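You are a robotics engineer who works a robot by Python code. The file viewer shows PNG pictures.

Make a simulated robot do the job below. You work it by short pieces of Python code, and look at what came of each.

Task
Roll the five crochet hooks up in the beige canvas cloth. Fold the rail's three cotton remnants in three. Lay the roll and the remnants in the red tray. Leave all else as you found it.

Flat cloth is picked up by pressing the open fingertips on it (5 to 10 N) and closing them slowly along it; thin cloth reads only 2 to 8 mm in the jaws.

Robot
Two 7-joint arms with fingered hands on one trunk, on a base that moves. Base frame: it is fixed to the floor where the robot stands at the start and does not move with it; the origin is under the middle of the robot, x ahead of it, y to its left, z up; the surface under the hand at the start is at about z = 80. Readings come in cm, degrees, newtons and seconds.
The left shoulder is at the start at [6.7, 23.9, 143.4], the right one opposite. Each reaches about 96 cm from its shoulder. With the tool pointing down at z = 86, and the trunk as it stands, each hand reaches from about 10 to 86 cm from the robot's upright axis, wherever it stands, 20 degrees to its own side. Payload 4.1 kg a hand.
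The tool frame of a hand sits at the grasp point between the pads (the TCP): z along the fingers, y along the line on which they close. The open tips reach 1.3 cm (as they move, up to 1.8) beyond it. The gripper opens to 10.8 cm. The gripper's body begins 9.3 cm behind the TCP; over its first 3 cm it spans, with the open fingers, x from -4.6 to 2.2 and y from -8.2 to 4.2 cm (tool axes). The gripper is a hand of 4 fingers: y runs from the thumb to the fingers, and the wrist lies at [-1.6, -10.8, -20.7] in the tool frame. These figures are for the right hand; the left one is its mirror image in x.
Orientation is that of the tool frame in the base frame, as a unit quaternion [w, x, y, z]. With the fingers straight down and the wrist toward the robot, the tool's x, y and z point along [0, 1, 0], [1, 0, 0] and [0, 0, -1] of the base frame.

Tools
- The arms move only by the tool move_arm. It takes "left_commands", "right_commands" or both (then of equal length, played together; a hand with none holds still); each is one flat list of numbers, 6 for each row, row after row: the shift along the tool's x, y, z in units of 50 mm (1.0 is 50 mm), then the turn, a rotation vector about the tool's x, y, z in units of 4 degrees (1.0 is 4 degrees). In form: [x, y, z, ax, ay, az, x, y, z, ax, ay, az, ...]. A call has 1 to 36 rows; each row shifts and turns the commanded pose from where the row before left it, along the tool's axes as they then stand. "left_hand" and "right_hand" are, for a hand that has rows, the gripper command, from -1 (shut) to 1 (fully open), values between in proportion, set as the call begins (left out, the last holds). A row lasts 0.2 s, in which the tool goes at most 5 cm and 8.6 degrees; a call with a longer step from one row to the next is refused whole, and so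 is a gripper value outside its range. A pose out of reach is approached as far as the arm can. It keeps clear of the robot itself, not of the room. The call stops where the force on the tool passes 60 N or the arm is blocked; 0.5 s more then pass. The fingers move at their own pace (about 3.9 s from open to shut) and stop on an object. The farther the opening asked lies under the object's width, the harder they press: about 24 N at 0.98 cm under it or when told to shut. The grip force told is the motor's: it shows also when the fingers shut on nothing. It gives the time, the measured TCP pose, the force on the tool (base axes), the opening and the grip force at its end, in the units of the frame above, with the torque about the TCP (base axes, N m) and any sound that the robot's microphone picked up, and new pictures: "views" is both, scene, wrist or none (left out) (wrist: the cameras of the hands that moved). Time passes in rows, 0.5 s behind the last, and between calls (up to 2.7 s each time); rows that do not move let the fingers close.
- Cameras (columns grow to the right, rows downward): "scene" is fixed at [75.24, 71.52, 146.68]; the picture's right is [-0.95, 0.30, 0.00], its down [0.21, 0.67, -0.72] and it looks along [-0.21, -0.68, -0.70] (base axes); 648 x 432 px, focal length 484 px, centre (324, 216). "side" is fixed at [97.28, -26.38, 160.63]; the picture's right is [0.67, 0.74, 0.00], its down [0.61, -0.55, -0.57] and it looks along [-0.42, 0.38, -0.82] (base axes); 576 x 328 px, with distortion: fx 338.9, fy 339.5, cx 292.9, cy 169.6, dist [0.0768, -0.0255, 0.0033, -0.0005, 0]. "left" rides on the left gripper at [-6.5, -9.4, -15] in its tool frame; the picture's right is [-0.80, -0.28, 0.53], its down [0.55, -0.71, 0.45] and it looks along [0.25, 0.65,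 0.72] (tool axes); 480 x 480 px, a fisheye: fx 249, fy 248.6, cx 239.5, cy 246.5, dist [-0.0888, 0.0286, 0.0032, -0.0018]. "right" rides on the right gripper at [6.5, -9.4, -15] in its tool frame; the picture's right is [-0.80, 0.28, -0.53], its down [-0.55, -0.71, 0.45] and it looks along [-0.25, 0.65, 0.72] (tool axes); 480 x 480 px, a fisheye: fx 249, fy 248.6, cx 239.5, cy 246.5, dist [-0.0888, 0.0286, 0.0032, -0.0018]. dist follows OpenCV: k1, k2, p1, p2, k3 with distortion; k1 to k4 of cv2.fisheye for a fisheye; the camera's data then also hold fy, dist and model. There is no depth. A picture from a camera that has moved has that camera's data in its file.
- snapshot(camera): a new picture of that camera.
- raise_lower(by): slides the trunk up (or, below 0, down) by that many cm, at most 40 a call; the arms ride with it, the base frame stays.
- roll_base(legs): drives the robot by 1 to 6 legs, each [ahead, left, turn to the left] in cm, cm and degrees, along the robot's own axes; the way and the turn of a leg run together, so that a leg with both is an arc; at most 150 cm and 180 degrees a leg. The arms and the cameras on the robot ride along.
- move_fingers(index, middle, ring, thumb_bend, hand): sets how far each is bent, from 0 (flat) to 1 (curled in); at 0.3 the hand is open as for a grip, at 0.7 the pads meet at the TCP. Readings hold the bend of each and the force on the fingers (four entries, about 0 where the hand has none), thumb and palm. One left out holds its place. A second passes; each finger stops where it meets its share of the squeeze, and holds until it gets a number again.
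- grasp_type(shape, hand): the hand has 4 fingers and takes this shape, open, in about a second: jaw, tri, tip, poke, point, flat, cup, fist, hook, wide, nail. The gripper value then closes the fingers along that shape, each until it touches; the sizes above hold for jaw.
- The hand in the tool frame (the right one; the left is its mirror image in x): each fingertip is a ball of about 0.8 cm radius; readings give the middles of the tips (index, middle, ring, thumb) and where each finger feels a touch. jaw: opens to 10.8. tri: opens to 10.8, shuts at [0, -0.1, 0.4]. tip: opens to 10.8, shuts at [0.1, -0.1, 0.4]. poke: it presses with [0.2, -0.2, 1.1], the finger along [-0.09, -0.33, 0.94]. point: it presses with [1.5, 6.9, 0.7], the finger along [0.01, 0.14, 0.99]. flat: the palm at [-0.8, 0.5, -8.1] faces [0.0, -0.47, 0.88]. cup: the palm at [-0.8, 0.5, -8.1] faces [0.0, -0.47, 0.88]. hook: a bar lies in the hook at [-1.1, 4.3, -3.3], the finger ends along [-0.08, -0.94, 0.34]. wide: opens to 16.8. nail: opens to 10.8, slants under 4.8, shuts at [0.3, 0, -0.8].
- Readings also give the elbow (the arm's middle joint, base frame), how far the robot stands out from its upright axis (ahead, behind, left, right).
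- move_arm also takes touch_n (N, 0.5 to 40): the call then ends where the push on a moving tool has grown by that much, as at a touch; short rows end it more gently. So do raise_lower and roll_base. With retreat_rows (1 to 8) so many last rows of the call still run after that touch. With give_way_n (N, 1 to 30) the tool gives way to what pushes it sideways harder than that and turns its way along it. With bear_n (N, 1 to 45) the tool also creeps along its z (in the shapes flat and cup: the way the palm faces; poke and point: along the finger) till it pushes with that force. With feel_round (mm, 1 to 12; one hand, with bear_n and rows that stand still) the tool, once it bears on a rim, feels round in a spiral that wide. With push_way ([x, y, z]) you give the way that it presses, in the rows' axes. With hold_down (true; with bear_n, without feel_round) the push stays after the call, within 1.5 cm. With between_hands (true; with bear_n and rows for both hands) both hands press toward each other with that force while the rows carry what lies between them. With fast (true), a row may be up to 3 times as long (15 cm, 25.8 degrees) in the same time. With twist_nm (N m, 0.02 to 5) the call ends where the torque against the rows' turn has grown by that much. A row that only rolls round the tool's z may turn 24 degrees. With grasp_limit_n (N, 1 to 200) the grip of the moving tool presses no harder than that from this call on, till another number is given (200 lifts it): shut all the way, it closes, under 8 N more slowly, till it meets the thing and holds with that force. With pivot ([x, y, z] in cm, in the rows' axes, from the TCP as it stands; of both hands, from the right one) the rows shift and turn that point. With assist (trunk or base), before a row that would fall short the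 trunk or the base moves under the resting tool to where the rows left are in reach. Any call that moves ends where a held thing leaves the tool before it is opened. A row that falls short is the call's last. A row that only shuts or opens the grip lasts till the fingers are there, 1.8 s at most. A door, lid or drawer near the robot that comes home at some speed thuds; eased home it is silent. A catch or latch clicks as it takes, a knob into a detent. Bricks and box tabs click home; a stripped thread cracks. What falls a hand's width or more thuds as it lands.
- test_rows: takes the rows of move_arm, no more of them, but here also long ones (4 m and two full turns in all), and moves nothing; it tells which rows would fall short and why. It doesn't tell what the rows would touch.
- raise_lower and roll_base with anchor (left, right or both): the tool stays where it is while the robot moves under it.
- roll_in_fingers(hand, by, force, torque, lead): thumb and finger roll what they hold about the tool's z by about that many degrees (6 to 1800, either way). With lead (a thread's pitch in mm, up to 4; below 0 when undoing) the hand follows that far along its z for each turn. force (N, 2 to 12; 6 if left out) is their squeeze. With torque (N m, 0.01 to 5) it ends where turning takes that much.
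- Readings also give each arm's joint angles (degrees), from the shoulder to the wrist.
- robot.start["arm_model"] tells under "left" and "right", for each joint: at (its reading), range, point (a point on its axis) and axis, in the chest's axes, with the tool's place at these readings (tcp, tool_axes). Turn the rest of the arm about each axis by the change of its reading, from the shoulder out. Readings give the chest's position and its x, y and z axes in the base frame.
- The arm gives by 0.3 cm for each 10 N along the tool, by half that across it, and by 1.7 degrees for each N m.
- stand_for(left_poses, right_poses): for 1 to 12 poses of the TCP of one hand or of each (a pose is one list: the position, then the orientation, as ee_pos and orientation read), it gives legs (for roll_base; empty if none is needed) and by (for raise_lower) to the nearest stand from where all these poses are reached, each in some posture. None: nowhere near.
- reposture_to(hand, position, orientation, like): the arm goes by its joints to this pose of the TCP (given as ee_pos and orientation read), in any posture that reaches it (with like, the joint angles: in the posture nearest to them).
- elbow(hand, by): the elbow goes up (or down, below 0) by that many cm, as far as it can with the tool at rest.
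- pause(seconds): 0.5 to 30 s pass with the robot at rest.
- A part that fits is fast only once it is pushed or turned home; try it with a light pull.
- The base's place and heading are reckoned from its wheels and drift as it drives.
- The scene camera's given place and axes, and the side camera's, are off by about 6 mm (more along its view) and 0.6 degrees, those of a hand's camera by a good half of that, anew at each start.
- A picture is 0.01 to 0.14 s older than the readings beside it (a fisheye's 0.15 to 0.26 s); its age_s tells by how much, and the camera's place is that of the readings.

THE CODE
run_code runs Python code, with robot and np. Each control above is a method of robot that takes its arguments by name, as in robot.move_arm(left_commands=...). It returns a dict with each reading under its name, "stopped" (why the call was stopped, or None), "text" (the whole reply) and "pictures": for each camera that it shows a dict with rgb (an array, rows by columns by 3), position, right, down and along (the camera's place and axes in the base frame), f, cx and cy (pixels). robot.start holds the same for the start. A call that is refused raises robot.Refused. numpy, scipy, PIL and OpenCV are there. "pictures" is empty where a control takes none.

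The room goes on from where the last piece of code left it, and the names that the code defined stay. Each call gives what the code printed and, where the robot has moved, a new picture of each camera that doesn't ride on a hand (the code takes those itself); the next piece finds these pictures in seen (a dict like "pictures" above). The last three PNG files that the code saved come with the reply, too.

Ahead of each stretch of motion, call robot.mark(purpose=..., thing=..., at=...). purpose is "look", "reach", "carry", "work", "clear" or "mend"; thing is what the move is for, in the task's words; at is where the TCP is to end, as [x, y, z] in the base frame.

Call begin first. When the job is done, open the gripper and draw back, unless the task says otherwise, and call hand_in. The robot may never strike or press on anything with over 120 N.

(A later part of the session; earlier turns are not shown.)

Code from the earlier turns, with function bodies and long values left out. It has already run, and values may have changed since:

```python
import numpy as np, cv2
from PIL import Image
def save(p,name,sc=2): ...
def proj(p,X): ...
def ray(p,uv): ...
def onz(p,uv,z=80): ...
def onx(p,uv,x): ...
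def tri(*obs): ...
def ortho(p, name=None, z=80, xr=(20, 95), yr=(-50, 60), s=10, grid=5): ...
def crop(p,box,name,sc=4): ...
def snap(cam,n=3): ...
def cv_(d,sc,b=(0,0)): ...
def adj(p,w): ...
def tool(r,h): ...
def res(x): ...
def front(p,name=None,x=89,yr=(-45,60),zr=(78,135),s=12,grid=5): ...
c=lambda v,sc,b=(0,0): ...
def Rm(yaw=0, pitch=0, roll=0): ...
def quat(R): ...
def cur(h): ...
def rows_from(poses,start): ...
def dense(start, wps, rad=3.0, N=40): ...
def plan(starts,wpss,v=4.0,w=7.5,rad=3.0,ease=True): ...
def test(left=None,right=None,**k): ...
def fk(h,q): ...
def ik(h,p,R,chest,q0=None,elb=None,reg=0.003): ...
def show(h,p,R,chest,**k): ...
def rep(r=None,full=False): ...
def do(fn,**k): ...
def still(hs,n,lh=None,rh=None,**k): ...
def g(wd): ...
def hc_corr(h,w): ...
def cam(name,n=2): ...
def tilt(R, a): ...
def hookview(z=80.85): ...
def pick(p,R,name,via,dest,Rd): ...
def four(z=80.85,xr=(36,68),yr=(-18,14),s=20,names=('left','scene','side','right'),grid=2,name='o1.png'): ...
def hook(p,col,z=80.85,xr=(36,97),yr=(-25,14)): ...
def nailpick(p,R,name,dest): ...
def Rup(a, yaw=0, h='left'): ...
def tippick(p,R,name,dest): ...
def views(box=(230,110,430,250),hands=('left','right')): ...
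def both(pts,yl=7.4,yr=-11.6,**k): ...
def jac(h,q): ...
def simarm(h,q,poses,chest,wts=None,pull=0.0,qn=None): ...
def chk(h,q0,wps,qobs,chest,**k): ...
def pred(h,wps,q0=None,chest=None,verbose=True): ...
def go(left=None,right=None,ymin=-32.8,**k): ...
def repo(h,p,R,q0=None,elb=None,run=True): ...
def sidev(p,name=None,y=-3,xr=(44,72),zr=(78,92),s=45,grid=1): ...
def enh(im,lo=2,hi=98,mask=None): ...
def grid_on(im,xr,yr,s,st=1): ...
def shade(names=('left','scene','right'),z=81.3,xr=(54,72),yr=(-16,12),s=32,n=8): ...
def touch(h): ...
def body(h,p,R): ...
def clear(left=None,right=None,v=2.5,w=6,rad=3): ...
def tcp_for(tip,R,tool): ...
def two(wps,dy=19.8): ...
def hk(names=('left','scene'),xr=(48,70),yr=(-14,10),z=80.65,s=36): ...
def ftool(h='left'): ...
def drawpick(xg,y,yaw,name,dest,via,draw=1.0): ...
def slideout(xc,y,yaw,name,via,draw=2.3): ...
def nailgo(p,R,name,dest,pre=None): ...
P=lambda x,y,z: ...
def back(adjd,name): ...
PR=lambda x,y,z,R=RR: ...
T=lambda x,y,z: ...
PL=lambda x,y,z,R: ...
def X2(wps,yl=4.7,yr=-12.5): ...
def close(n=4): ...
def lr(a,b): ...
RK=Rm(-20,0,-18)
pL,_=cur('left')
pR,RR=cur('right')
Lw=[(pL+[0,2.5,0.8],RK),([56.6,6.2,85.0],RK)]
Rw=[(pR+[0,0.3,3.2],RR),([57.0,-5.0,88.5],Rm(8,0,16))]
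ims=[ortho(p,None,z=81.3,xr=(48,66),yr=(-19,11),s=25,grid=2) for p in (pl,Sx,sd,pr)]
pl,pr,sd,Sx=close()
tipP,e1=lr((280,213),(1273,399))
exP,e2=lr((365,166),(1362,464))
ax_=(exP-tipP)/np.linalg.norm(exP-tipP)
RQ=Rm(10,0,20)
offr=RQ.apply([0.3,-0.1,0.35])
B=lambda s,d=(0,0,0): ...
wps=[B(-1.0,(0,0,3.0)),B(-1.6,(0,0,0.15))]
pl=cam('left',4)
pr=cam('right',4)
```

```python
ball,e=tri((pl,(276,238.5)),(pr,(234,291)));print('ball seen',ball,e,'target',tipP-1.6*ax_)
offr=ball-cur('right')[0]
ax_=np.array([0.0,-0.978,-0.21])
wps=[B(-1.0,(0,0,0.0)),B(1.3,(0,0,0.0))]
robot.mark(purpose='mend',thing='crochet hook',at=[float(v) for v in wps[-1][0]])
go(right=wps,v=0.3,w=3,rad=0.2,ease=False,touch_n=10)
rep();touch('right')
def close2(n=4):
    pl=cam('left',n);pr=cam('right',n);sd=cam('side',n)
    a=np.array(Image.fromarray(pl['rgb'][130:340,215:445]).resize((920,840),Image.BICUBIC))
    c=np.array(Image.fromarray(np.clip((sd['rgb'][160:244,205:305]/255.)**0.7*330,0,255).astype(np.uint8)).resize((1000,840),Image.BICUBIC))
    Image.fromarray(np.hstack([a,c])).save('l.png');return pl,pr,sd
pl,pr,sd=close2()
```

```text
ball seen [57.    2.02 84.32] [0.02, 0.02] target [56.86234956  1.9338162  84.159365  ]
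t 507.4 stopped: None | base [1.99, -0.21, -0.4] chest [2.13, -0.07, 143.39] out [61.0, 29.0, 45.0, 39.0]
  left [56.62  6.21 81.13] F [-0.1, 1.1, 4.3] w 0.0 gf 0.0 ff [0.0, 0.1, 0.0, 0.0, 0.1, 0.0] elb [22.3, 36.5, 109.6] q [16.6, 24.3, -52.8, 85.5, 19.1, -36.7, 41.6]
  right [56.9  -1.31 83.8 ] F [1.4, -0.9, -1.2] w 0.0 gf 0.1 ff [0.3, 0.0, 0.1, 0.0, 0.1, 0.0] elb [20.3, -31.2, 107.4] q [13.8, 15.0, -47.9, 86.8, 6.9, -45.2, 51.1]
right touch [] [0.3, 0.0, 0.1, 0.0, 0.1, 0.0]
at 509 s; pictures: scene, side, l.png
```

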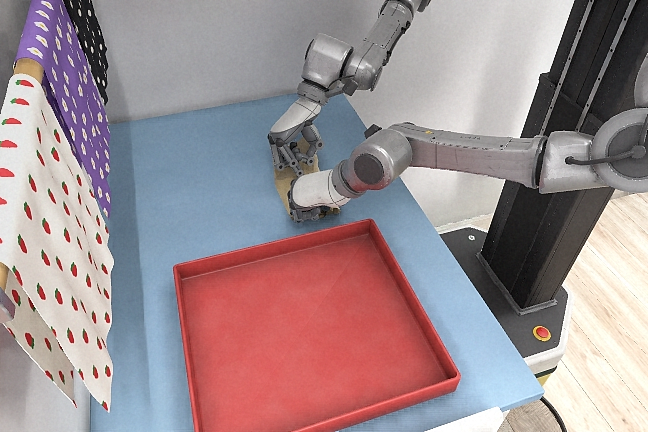

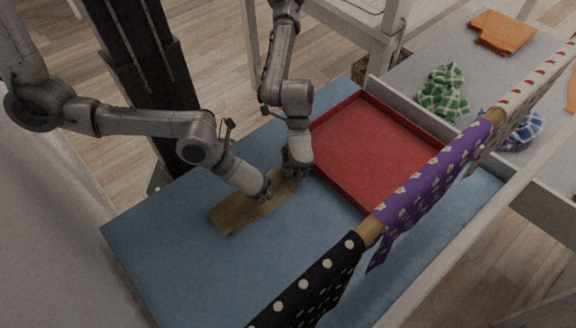

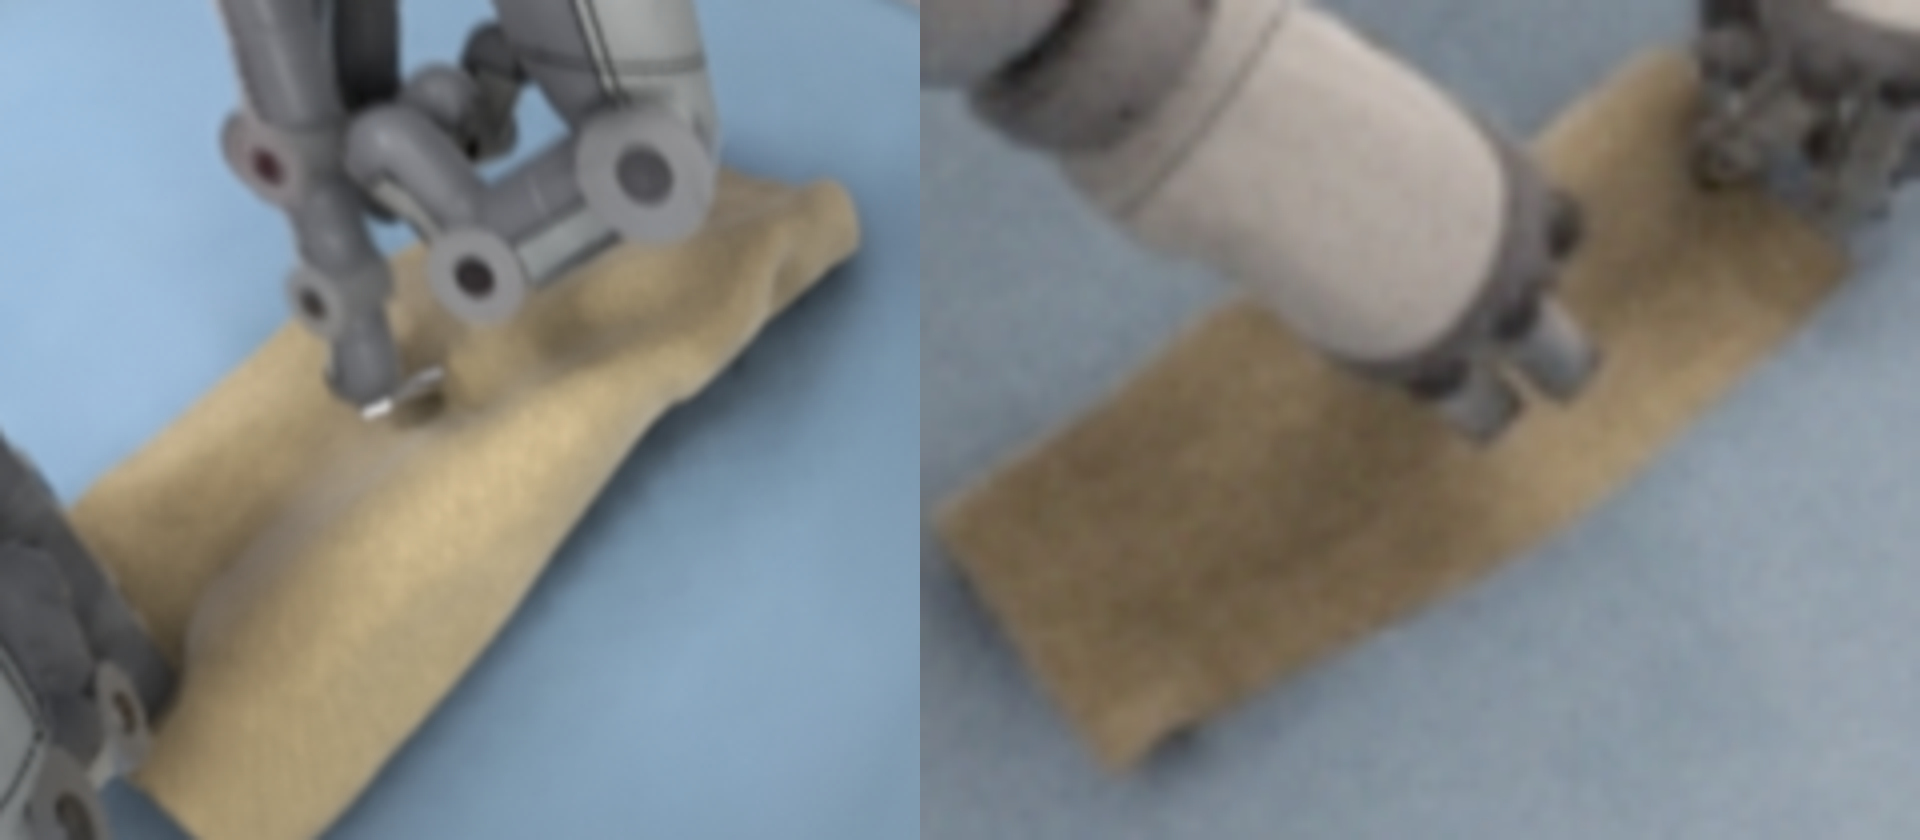

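```python
p,_=cur('right')
robot.mark(purpose='mend',thing='crochet hook',at=[float(v) for v in p+[0.2,2.2,2.2]])
go(right=[(p+[0.4,0.3,1.5],RQ),(p+[0.2,2.2,2.2],RQ)],v=0.8,rad=0.8,ease=False)
rep(full=True)
pl=cam('left',4);pr=cam('right',4);sd=cam('side',6);Sx=cam('scene',4)
crop(pl,(260,170,400,290),'c1.png',7);crop(pr,(180,260,320,380),'c2.png',7)
Image.fromarray(np.clip((sd['rgb'][160:244,205:305]/255.)**0.7*330,0,255).astype(np.uint8)).resize((1000,840),Image.BICUBIC).save('l.png')
```

```text
t 510.2 stopped: None | base [1.98, -0.21, -0.4] chest [2.04, -0.03, 143.39] out [61.0, 29.0, 45.0, 38.0]
  left [56.52  6.21 81.1 ] F [-0.8, 3.0, 8.2] w 0.0 gf 0.1 ff [0.0, 0.0, 0.0, 0.0, 0.0, 0.0] elb [22.2, 36.5, 109.6] q [16.6, 24.2, -52.8, 85.4, 19.2, -36.6, 41.5]
     tips [[56.21, 5.91, 81.04], [56.97, 8.73, 85.66], [57.27, 10.7, 86.0], [56.28, 7.1, 85.47]] tool [[-0.35, -0.19, 0.18], [1.0, -0.4, -5.12], [2.75, -0.78, -6.05], [-0.63, -0.5, -4.39]] [0.71, 0.93, 0.95, 1.0]
  right [57.13  0.89 85.97] F [0.5, -2.6, -1.8] w 0.0 gf 0.0 ff [0.1, 0.1, 0.1, 0.0, 0.0, 0.0] elb [20.7, -29.9, 107.3] q [14.4, 13.1, -47.9, 88.7, 5.3, -48.3, 51.9]
     tips [[57.12, 1.25, 85.88], [57.17, -1.87, 90.46], [57.12, -3.75, 90.58], [56.93, -0.1, 90.33]] tool [[0.3, 0.05, 0.21], [-1.03, -0.41, -5.15], [-2.72, -0.79, -5.89], [0.6, -0.34, -4.42]] [0.71, 0.93, 0.95, 1.0]
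at 512 s; pictures: scene, side, c1.png, c2.png, l.png
```

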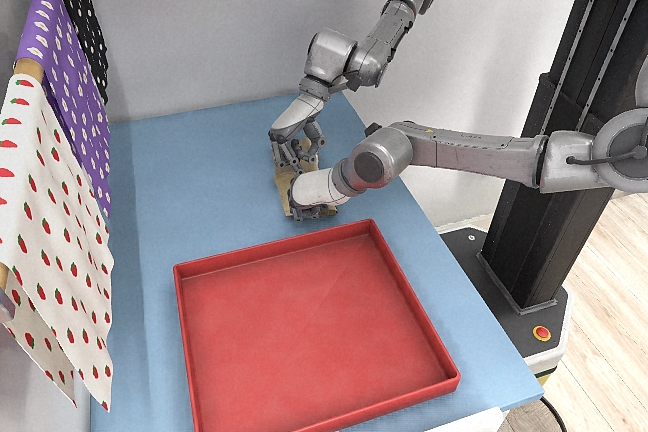

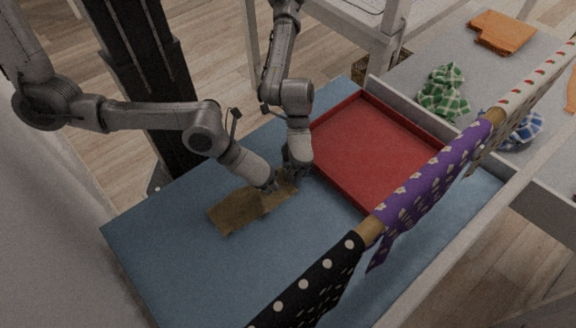

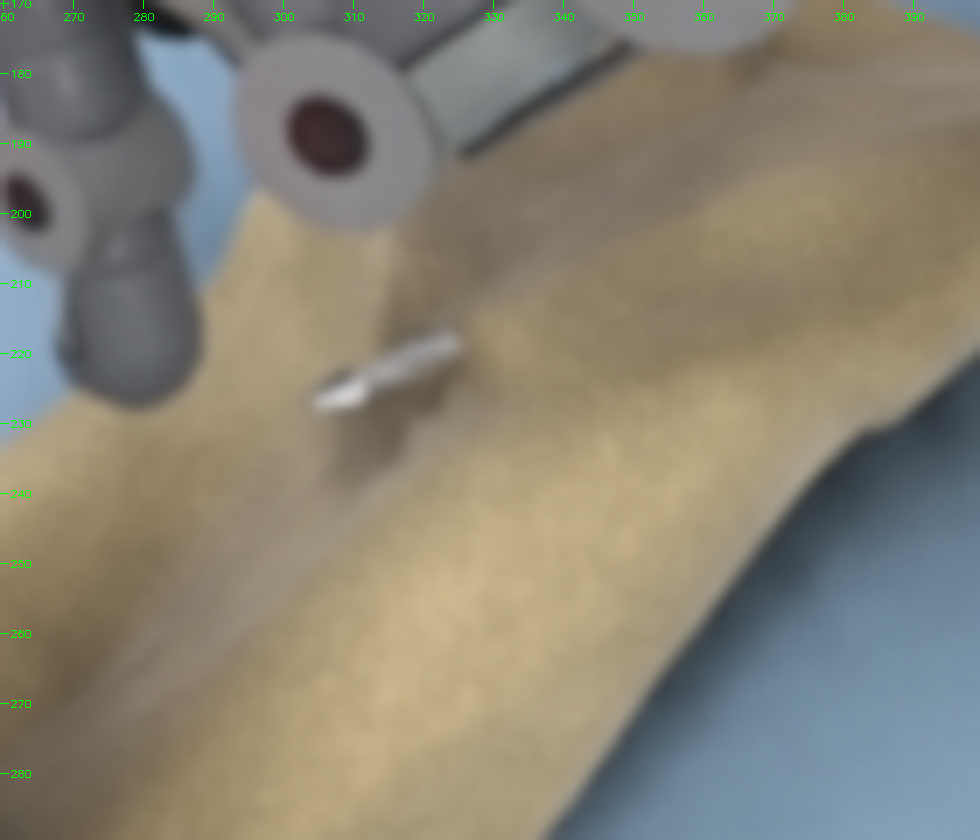

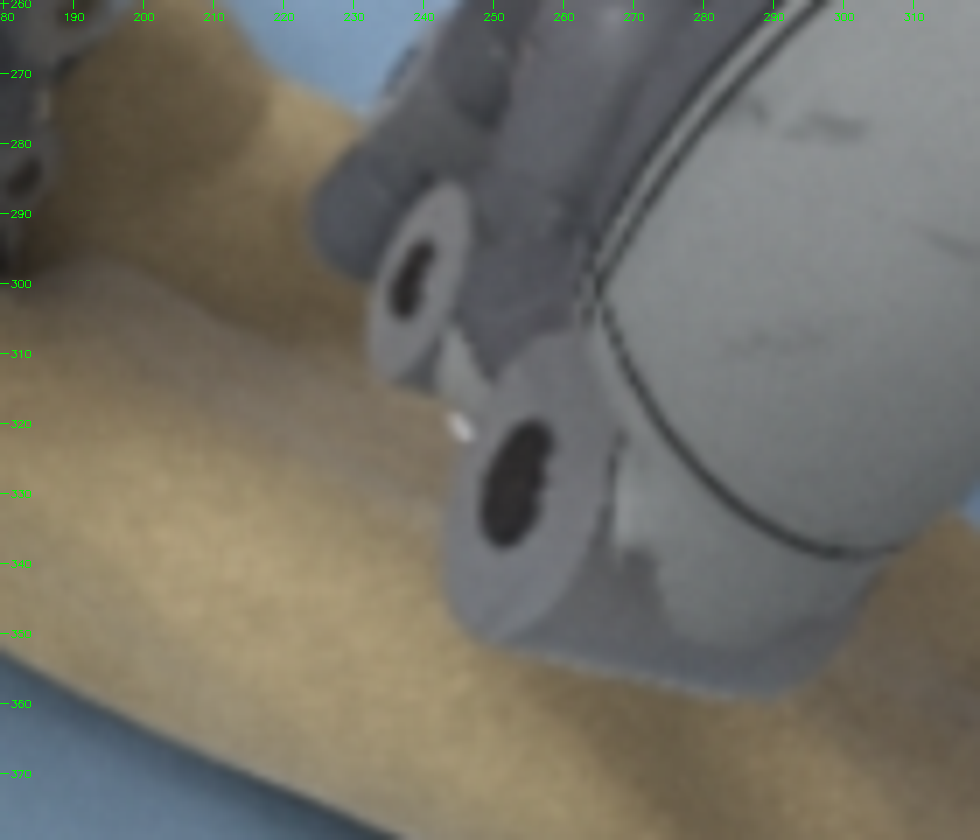

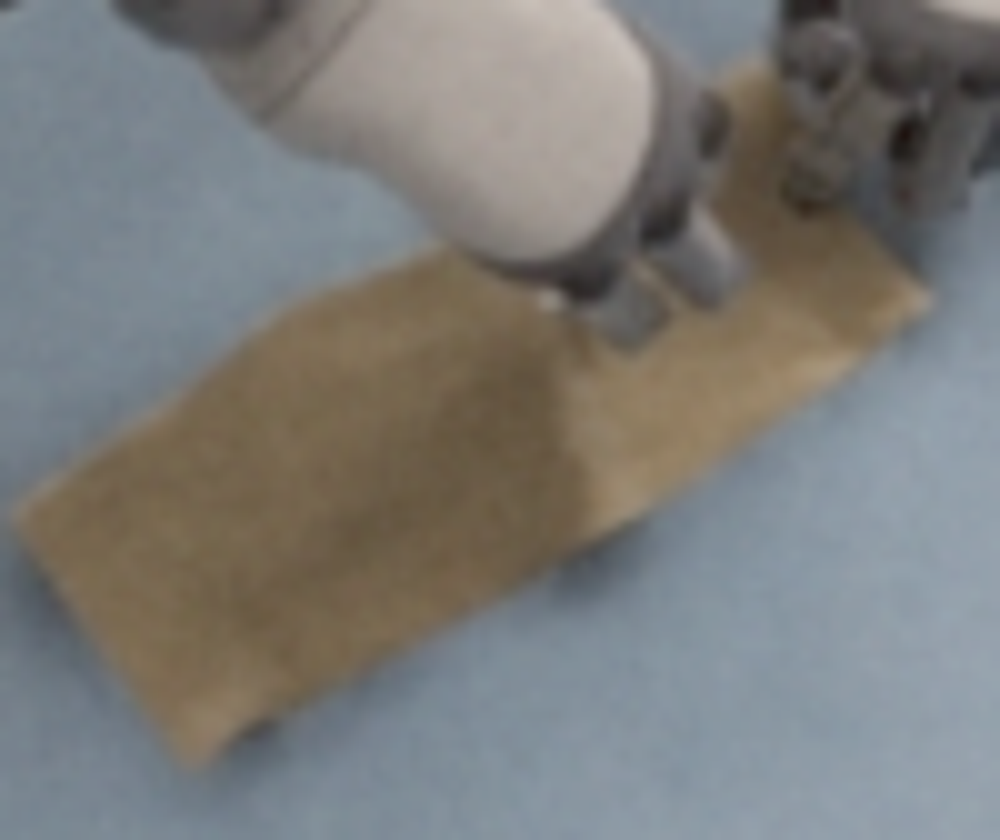

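```python
tipP,e1=tri((pl,(305,227.3)),(pr,(244,319)));print(tipP,e1,proj(sd,tipP))
print('exit',tri((pl,(325,218.5)),(sd,(259.3,189.8))))
for x in(55.4,55.8,56.2):print(onx(pl,(325,218.5),x).round(2))
ball,e=tri((pl,(279,217.8)),(pr,(234,290.5)));print('ball',ball,e,ball-cur('right')[0])
print('right end',onz(sd,(206.5,212),81.5),onz(sd,(224.5,237),80.7))
```

```text
[56.5  -0.48 83.58] [0.0, 0.0] [266.0998573  186.06607259]
exit (array([56.06, -2.45, 83.29]), [0.02, 0.02])
[55.4  -1.64 84.39]
[55.8  -2.11 83.73]
[56.2  -2.59 83.08]
ball [57.13  1.32 85.7 ] [0.03, 0.03] [ 0.    0.43 -0.27]
right end [ 51.27873245 -16.32097023  81.5       ] [ 59.75687393 -16.69826236  80.7       ]
at 512 s; pictures: none, as the robot has not moved
```

```python
offr=ball-cur('right')[0]
ax_=np.array([-0.17,-0.975,-0.14])
wps=[B(-1.4,(0,0,0.3)),B(-0.95,(-0.03,0,0.0)),B(0.4,(-0.03,0,0.0))]
robot.mark(purpose='mend',thing='crochet hook',at=[float(v) for v in wps[-1][0]])
go(right=wps[:2],v=0.6,w=3,rad=0.3,ease=False)
pl=cam('left',3);a0=pl['rgb'][190:260,280:350]
go(right=wps[2:],v=0.25,w=3,rad=0.2,ease=False,touch_n=10)
rep();touch('right')
pl=cam('left',3);a1=pl['rgb'][190:260,280:350]
save(np.hstack([a0,a1]),'l.png',11)
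```

```text
t 515.1 stopped: None | base [1.98, -0.21, -0.4] chest [2.13, -0.08, 143.39] out [61.0, 29.0, 45.0, 39.0]
  left [56.64  6.14 81.13] F [1.9, 0.8, 5.6] w 0.0 gf 0.0 ff [0.0, 0.0, 0.0, 0.0, 0.0, 0.1] elb [22.2, 36.5, 109.6] q [16.5, 24.1, -52.7, 85.4, 19.1, -36.6, 41.5]
  right [56.38 -1.31 83.78] F [1.2, 2.1, -1.8] w 0.0 gf 0.0 ff [0.1, 0.0, 0.1, 0.0, 0.0, 0.0] elb [19.81, -31.2, 107.2] q [13.0, 14.8, -47.6, 87.5, 6.5, -45.7, 50.8]
right touch [] [0.1, 0.0, 0.1, 0.0, 0.0, 0.0]
at 515 s; pictures: scene, side, l.png
```

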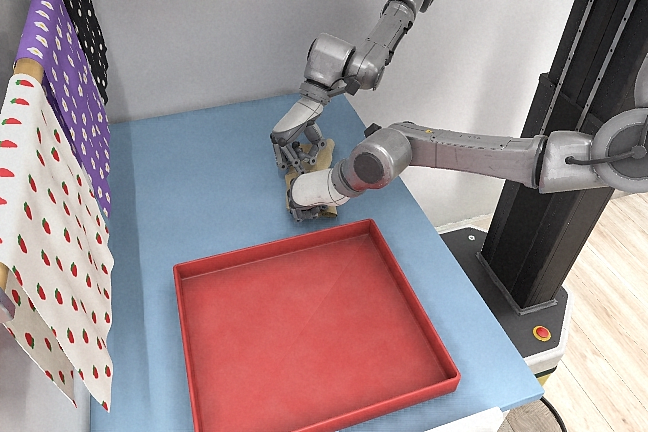

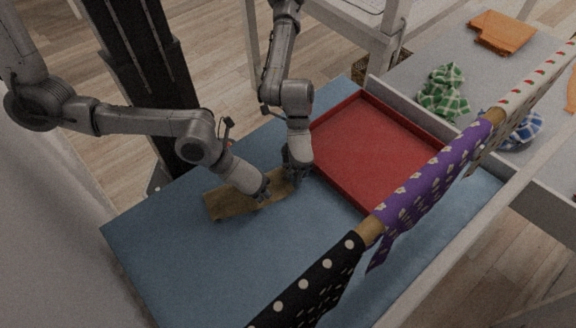

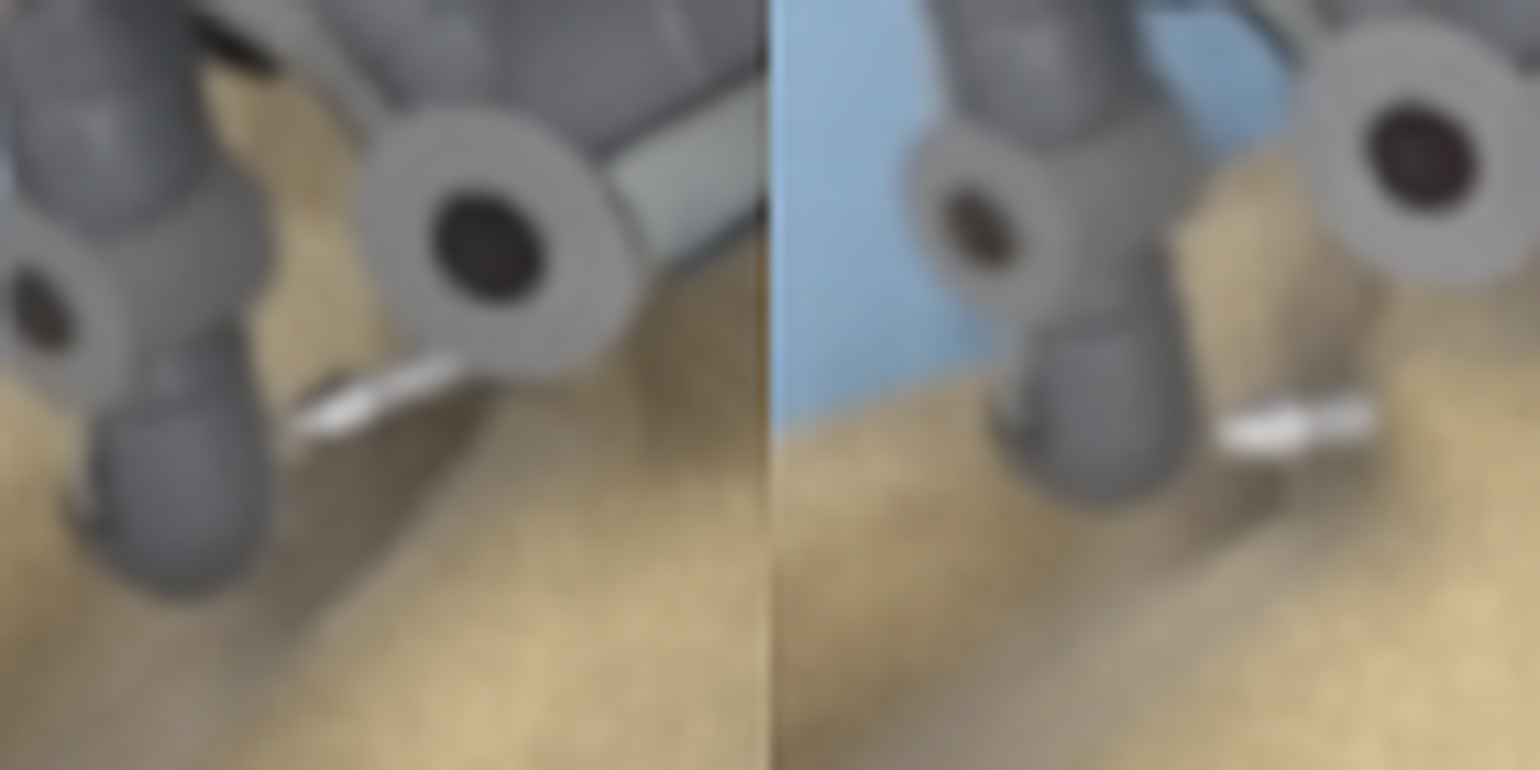

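```python
pl=cam('left',4);pr=cam('right',4);sd=cam('side',6);Sx=cam('scene',4)
crop(pl,(220,130,460,370),'c1.png',4)
Image.fromarray(np.clip((sd['rgb'][160:244,195:305]/255.)**0.7*330,0,255).astype(np.uint8)).resize((1100,840),Image.BICUBIC).save('l.png')
ims=[ortho(p,None,z=81.5,xr=(44,66),yr=(-19,11),s=25,grid=2) for p in (pl,Sx,sd,pr)]
Image.fromarray(np.vstack([np.hstack(ims[:2]),np.hstack(ims[2:])])).save('o1.png')
```

```text
at 516 s; pictures: c1.png, l.png, o1.png
```

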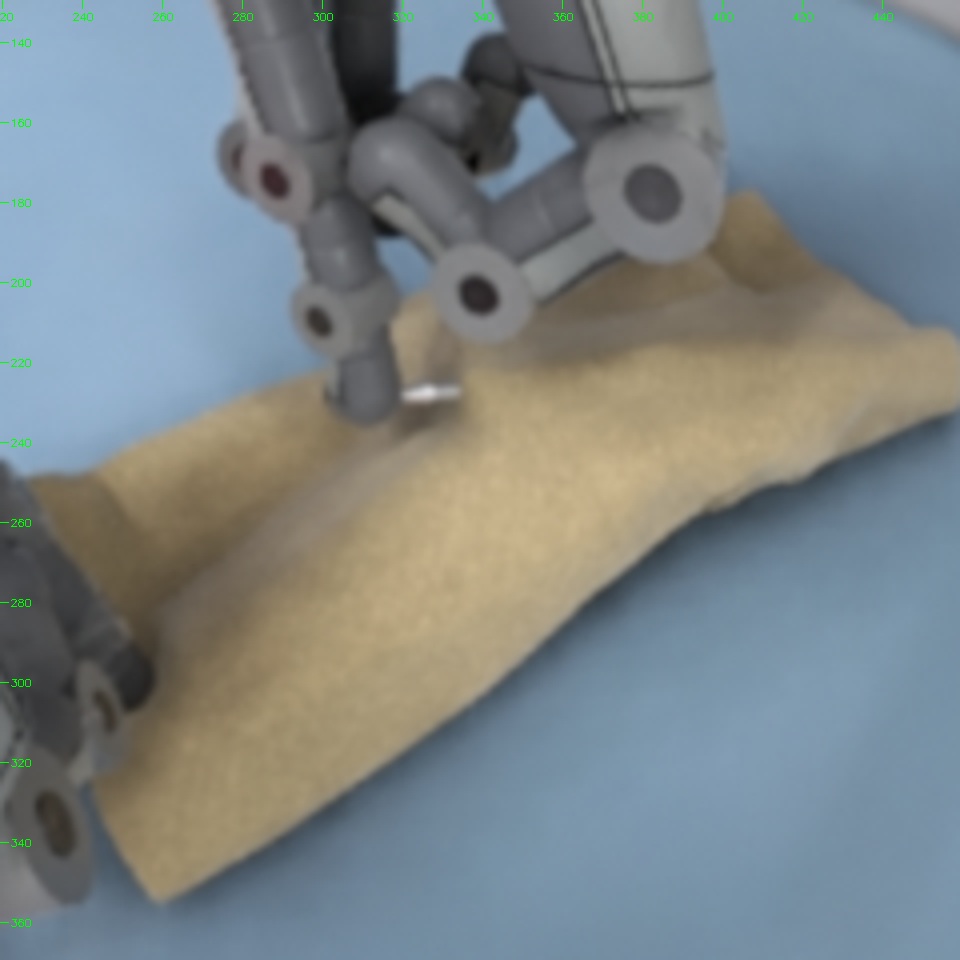

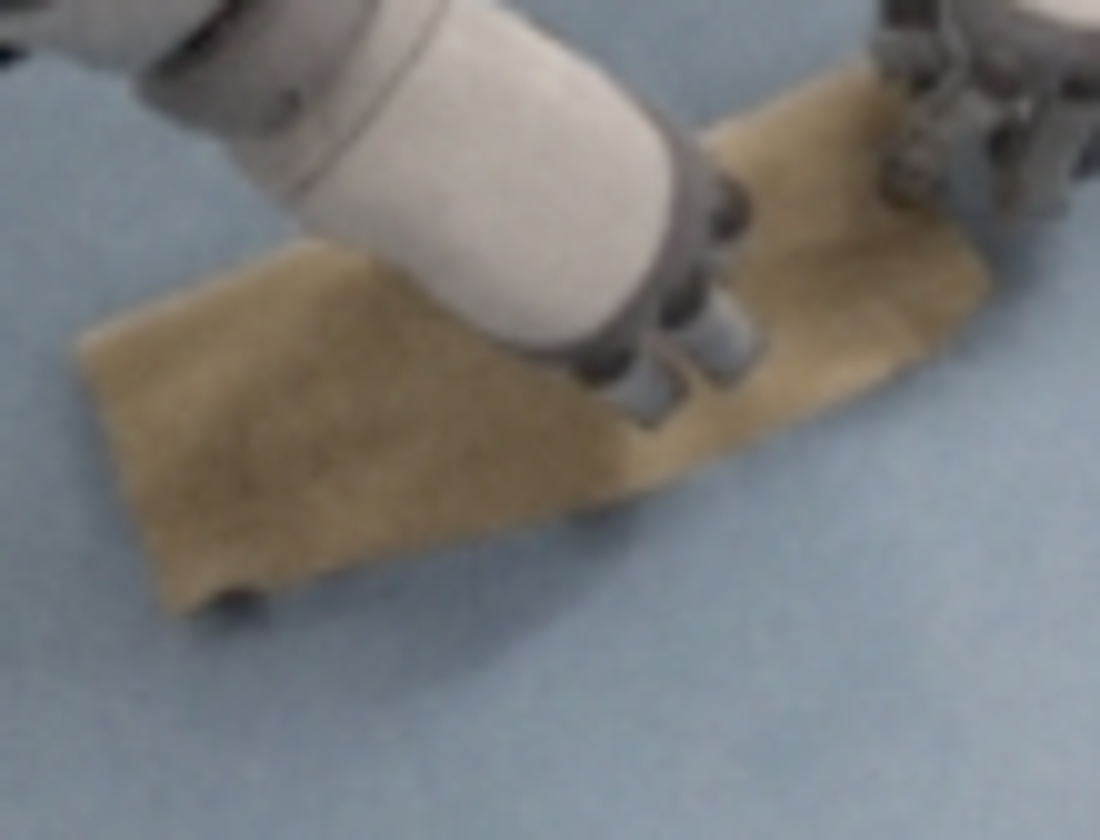

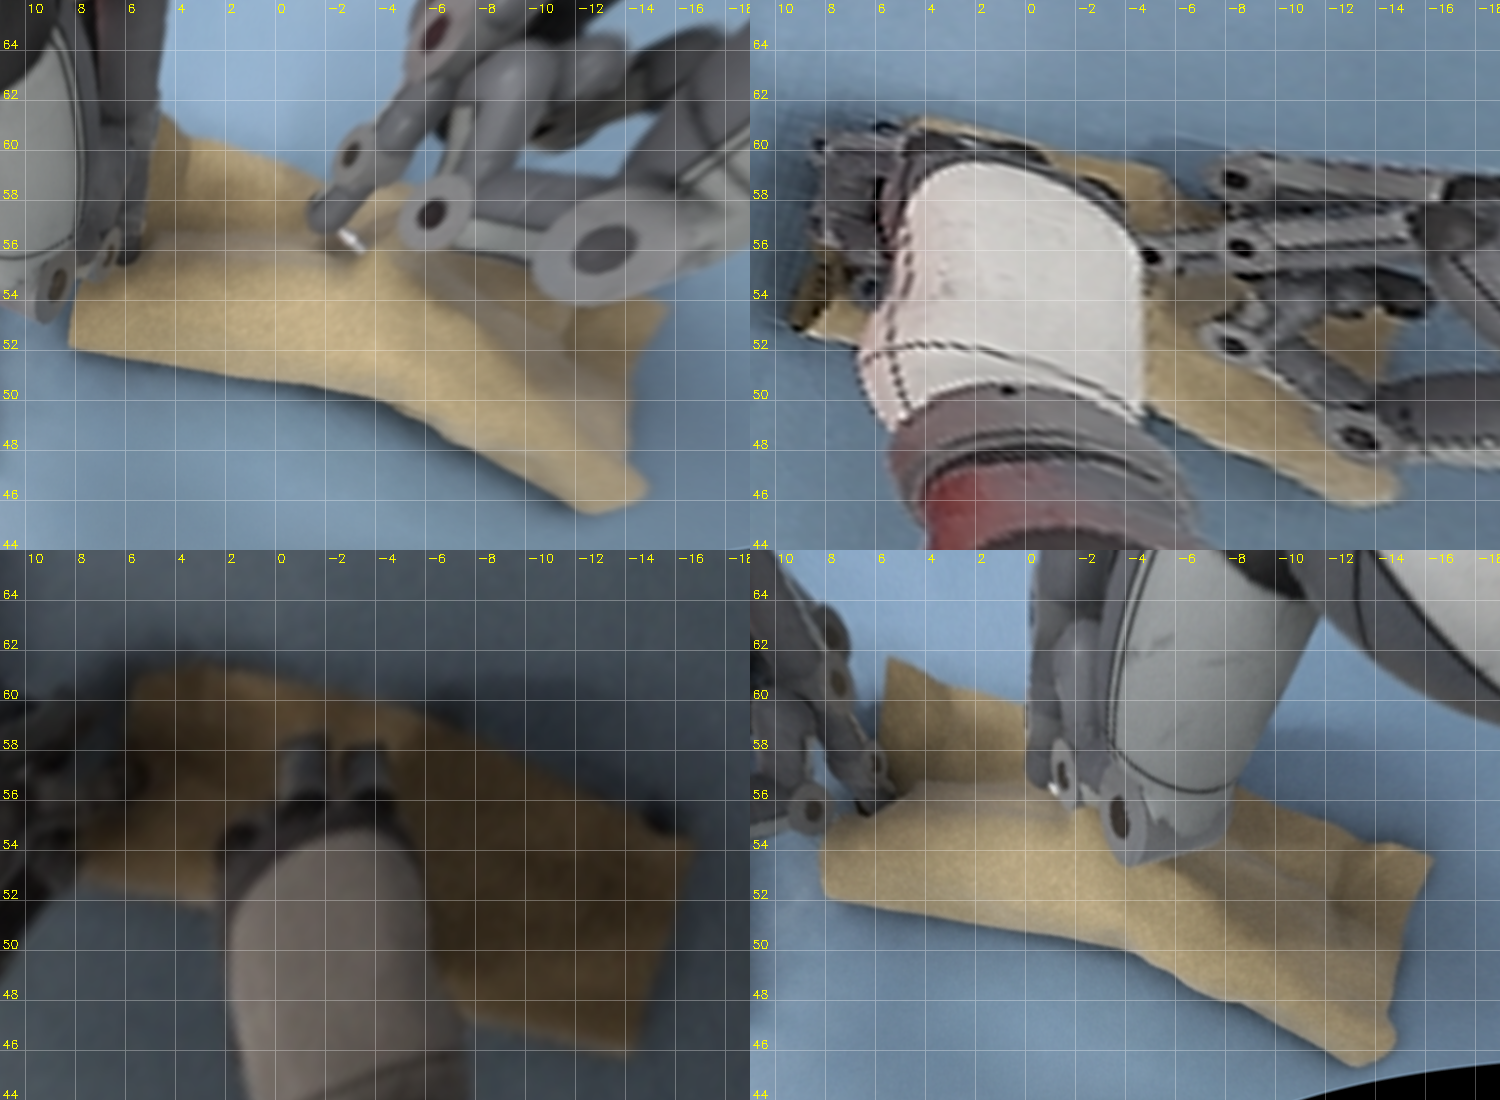

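```python
pl=cam('left',4);pr=cam('right',4)
crop(pl,(295,205,345,245),'c1.png',20);crop(pr,(215,275,265,330),'c2.png',16)
print(cur('right')[0]+offr)
```

```text
[56.38 -0.88 83.51]
at 516 s; pictures: c1.png, c2.png
```

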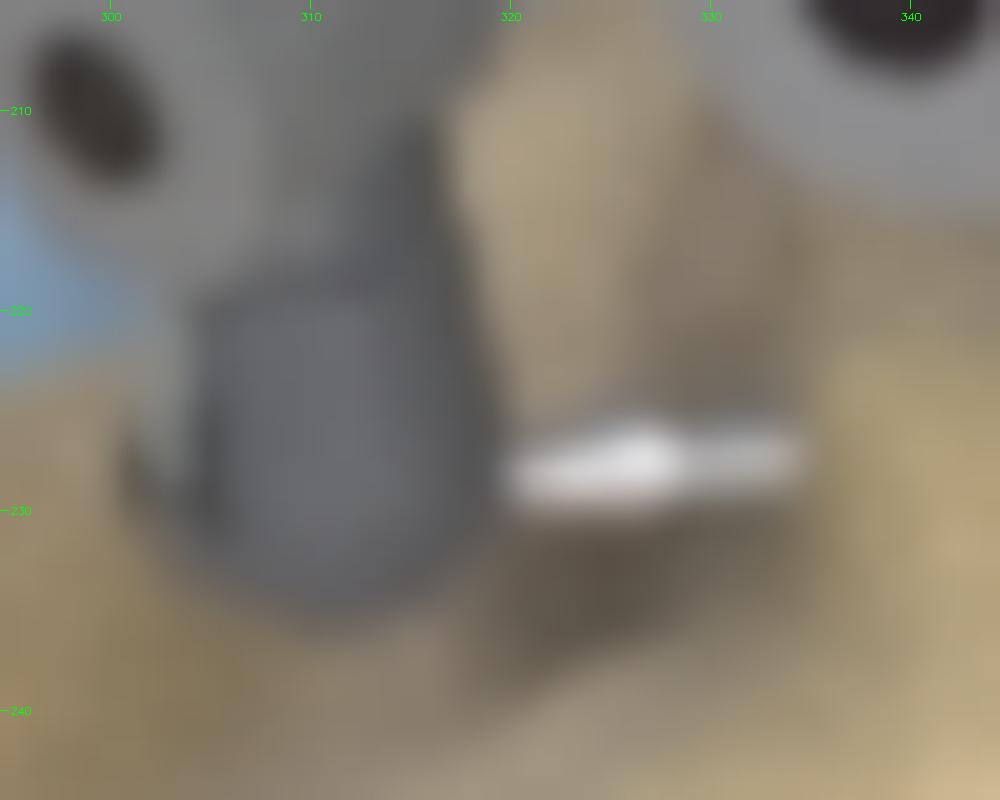

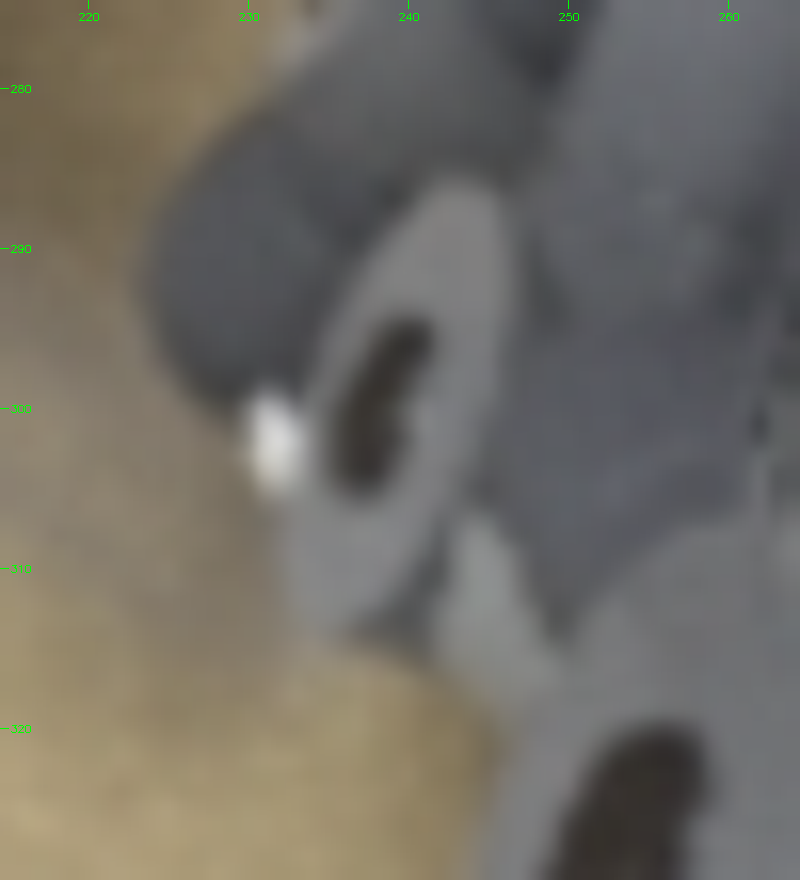

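```python
tipP,e=tri((pl,(320,228.4)),(pr,(231,299.3)));print('tip',tipP,e)
ball,e=tri((pl,(311,226.7)),(pr,(233,290.8)));print('ball',ball,e,(tipP-ball),np.linalg.norm(tipP-ball))
for dz in(0.1,0.2,0.35):
    ex=onz(pl,(335,227),tipP[2]-dz);print(ex.round(2),(ex-tipP).round(2),np.linalg.norm(ex-tipP).round(2))
```

```text
tip [55.44 -1.06 83.85] [0.01, 0.01]
ball [56.22 -0.84 83.67] [0.02, 0.02] [-0.78 -0.22  0.18] 0.8301807032206898
[54.71 -2.   83.75] [-0.73 -0.94 -0.1 ] 1.19
[54.77 -2.07 83.65] [-0.67 -1.01 -0.2 ] 1.23
[54.85 -2.18 83.5 ] [-0.59 -1.12 -0.35] 1.31
at 516 s; pictures: none, as the robot has not moved
```

```python
offr=ball-cur('right')[0]
ax_=np.array([-0.54,-0.825,-0.16]);side_=np.array([-0.835,0.55,0])
p,_=cur('right')
robot.mark(purpose='mend',thing='crochet hook',at=[float(v) for v in B(1.5)[0]])
go(right=[(p+[0.1,0.7,0.15],RQ),B(-1.0,0.08*side_)],v=0.4,w=3,rad=0.2,ease=False)
pl=cam('left',3);pr=cam('right',3);a0=pl['rgb'][195:265,290:360];b0=pr['rgb'][265:335,200:270]
save(np.hstack([a0,b0]),'l.png',11)
print(proj(pl,tipP),proj(pr,tipP))
```

```text
[319.60763821 228.60218859] [239.8834584  301.90261006]
at 517 s; pictures: scene, side, l.png
```

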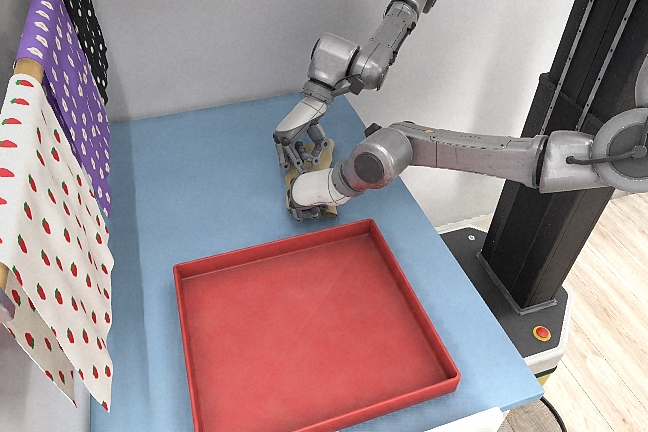

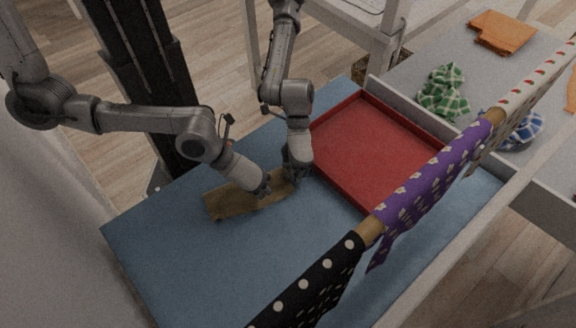

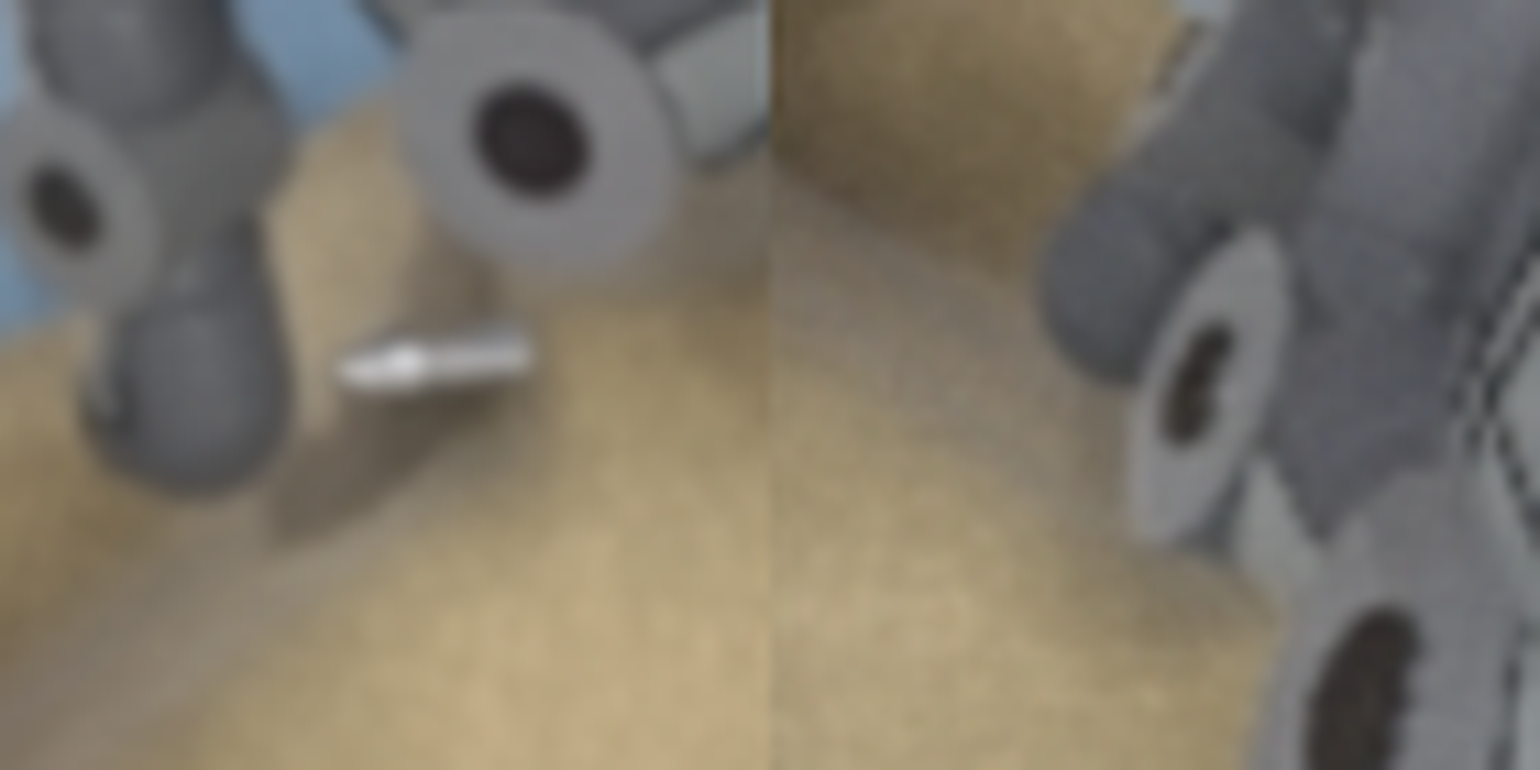

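```python
go(right=[B(1.5,0.15*side_)],v=0.42,w=3,rad=0.2,ease=False,touch_n=10)
rep();touch('right')
pl=cam('left',3);pr=cam('right',3);a0=pl['rgb'][190:270,300:380];b0=pr['rgb'][260:340,195:275]
save(np.hstack([a0,b0]),'l.png',10)
crop(pl,(220,130,470,380),'c1.png',4)
```

```text
> right_touch: [[-0.27, -0.24, 0.08], -, -, -]
t 519.3 stopped: None | base [1.98, -0.21, -0.4] chest [2.04, -0.07, 143.4] out [61.0, 29.0, 45.0, 41.0]
  left [56.6   6.18 81.22] F [0.1, 0.8, 7.2] w 0.0 gf 0.1 ff [0.0, 0.1, 0.2, 0.0, 0.0, 0.1] elb [22.3, 36.5, 109.6] q [16.6, 24.2, -52.7, 85.5, 19.3, -36.6, 41.4]
  right [54.64 -2.54 83.72] F [2.2, 0.9, -1.8] w 0.0 gf 0.0 ff [1.0, 0.1, 0.0, 0.0, 0.0, 0.1] elb [18.2, -32.7, 107.2] q [10.7, 17.1, -48.2, 90.6, 6.1, -45.1, 51.5]
right touch [('idx', [54.44, -2.8, 83.55])] [1.0, 0.1, 0.0, 0.0, 0.0, 0.1]
at 520 s; pictures: scene, side, l.png, c1.png
```

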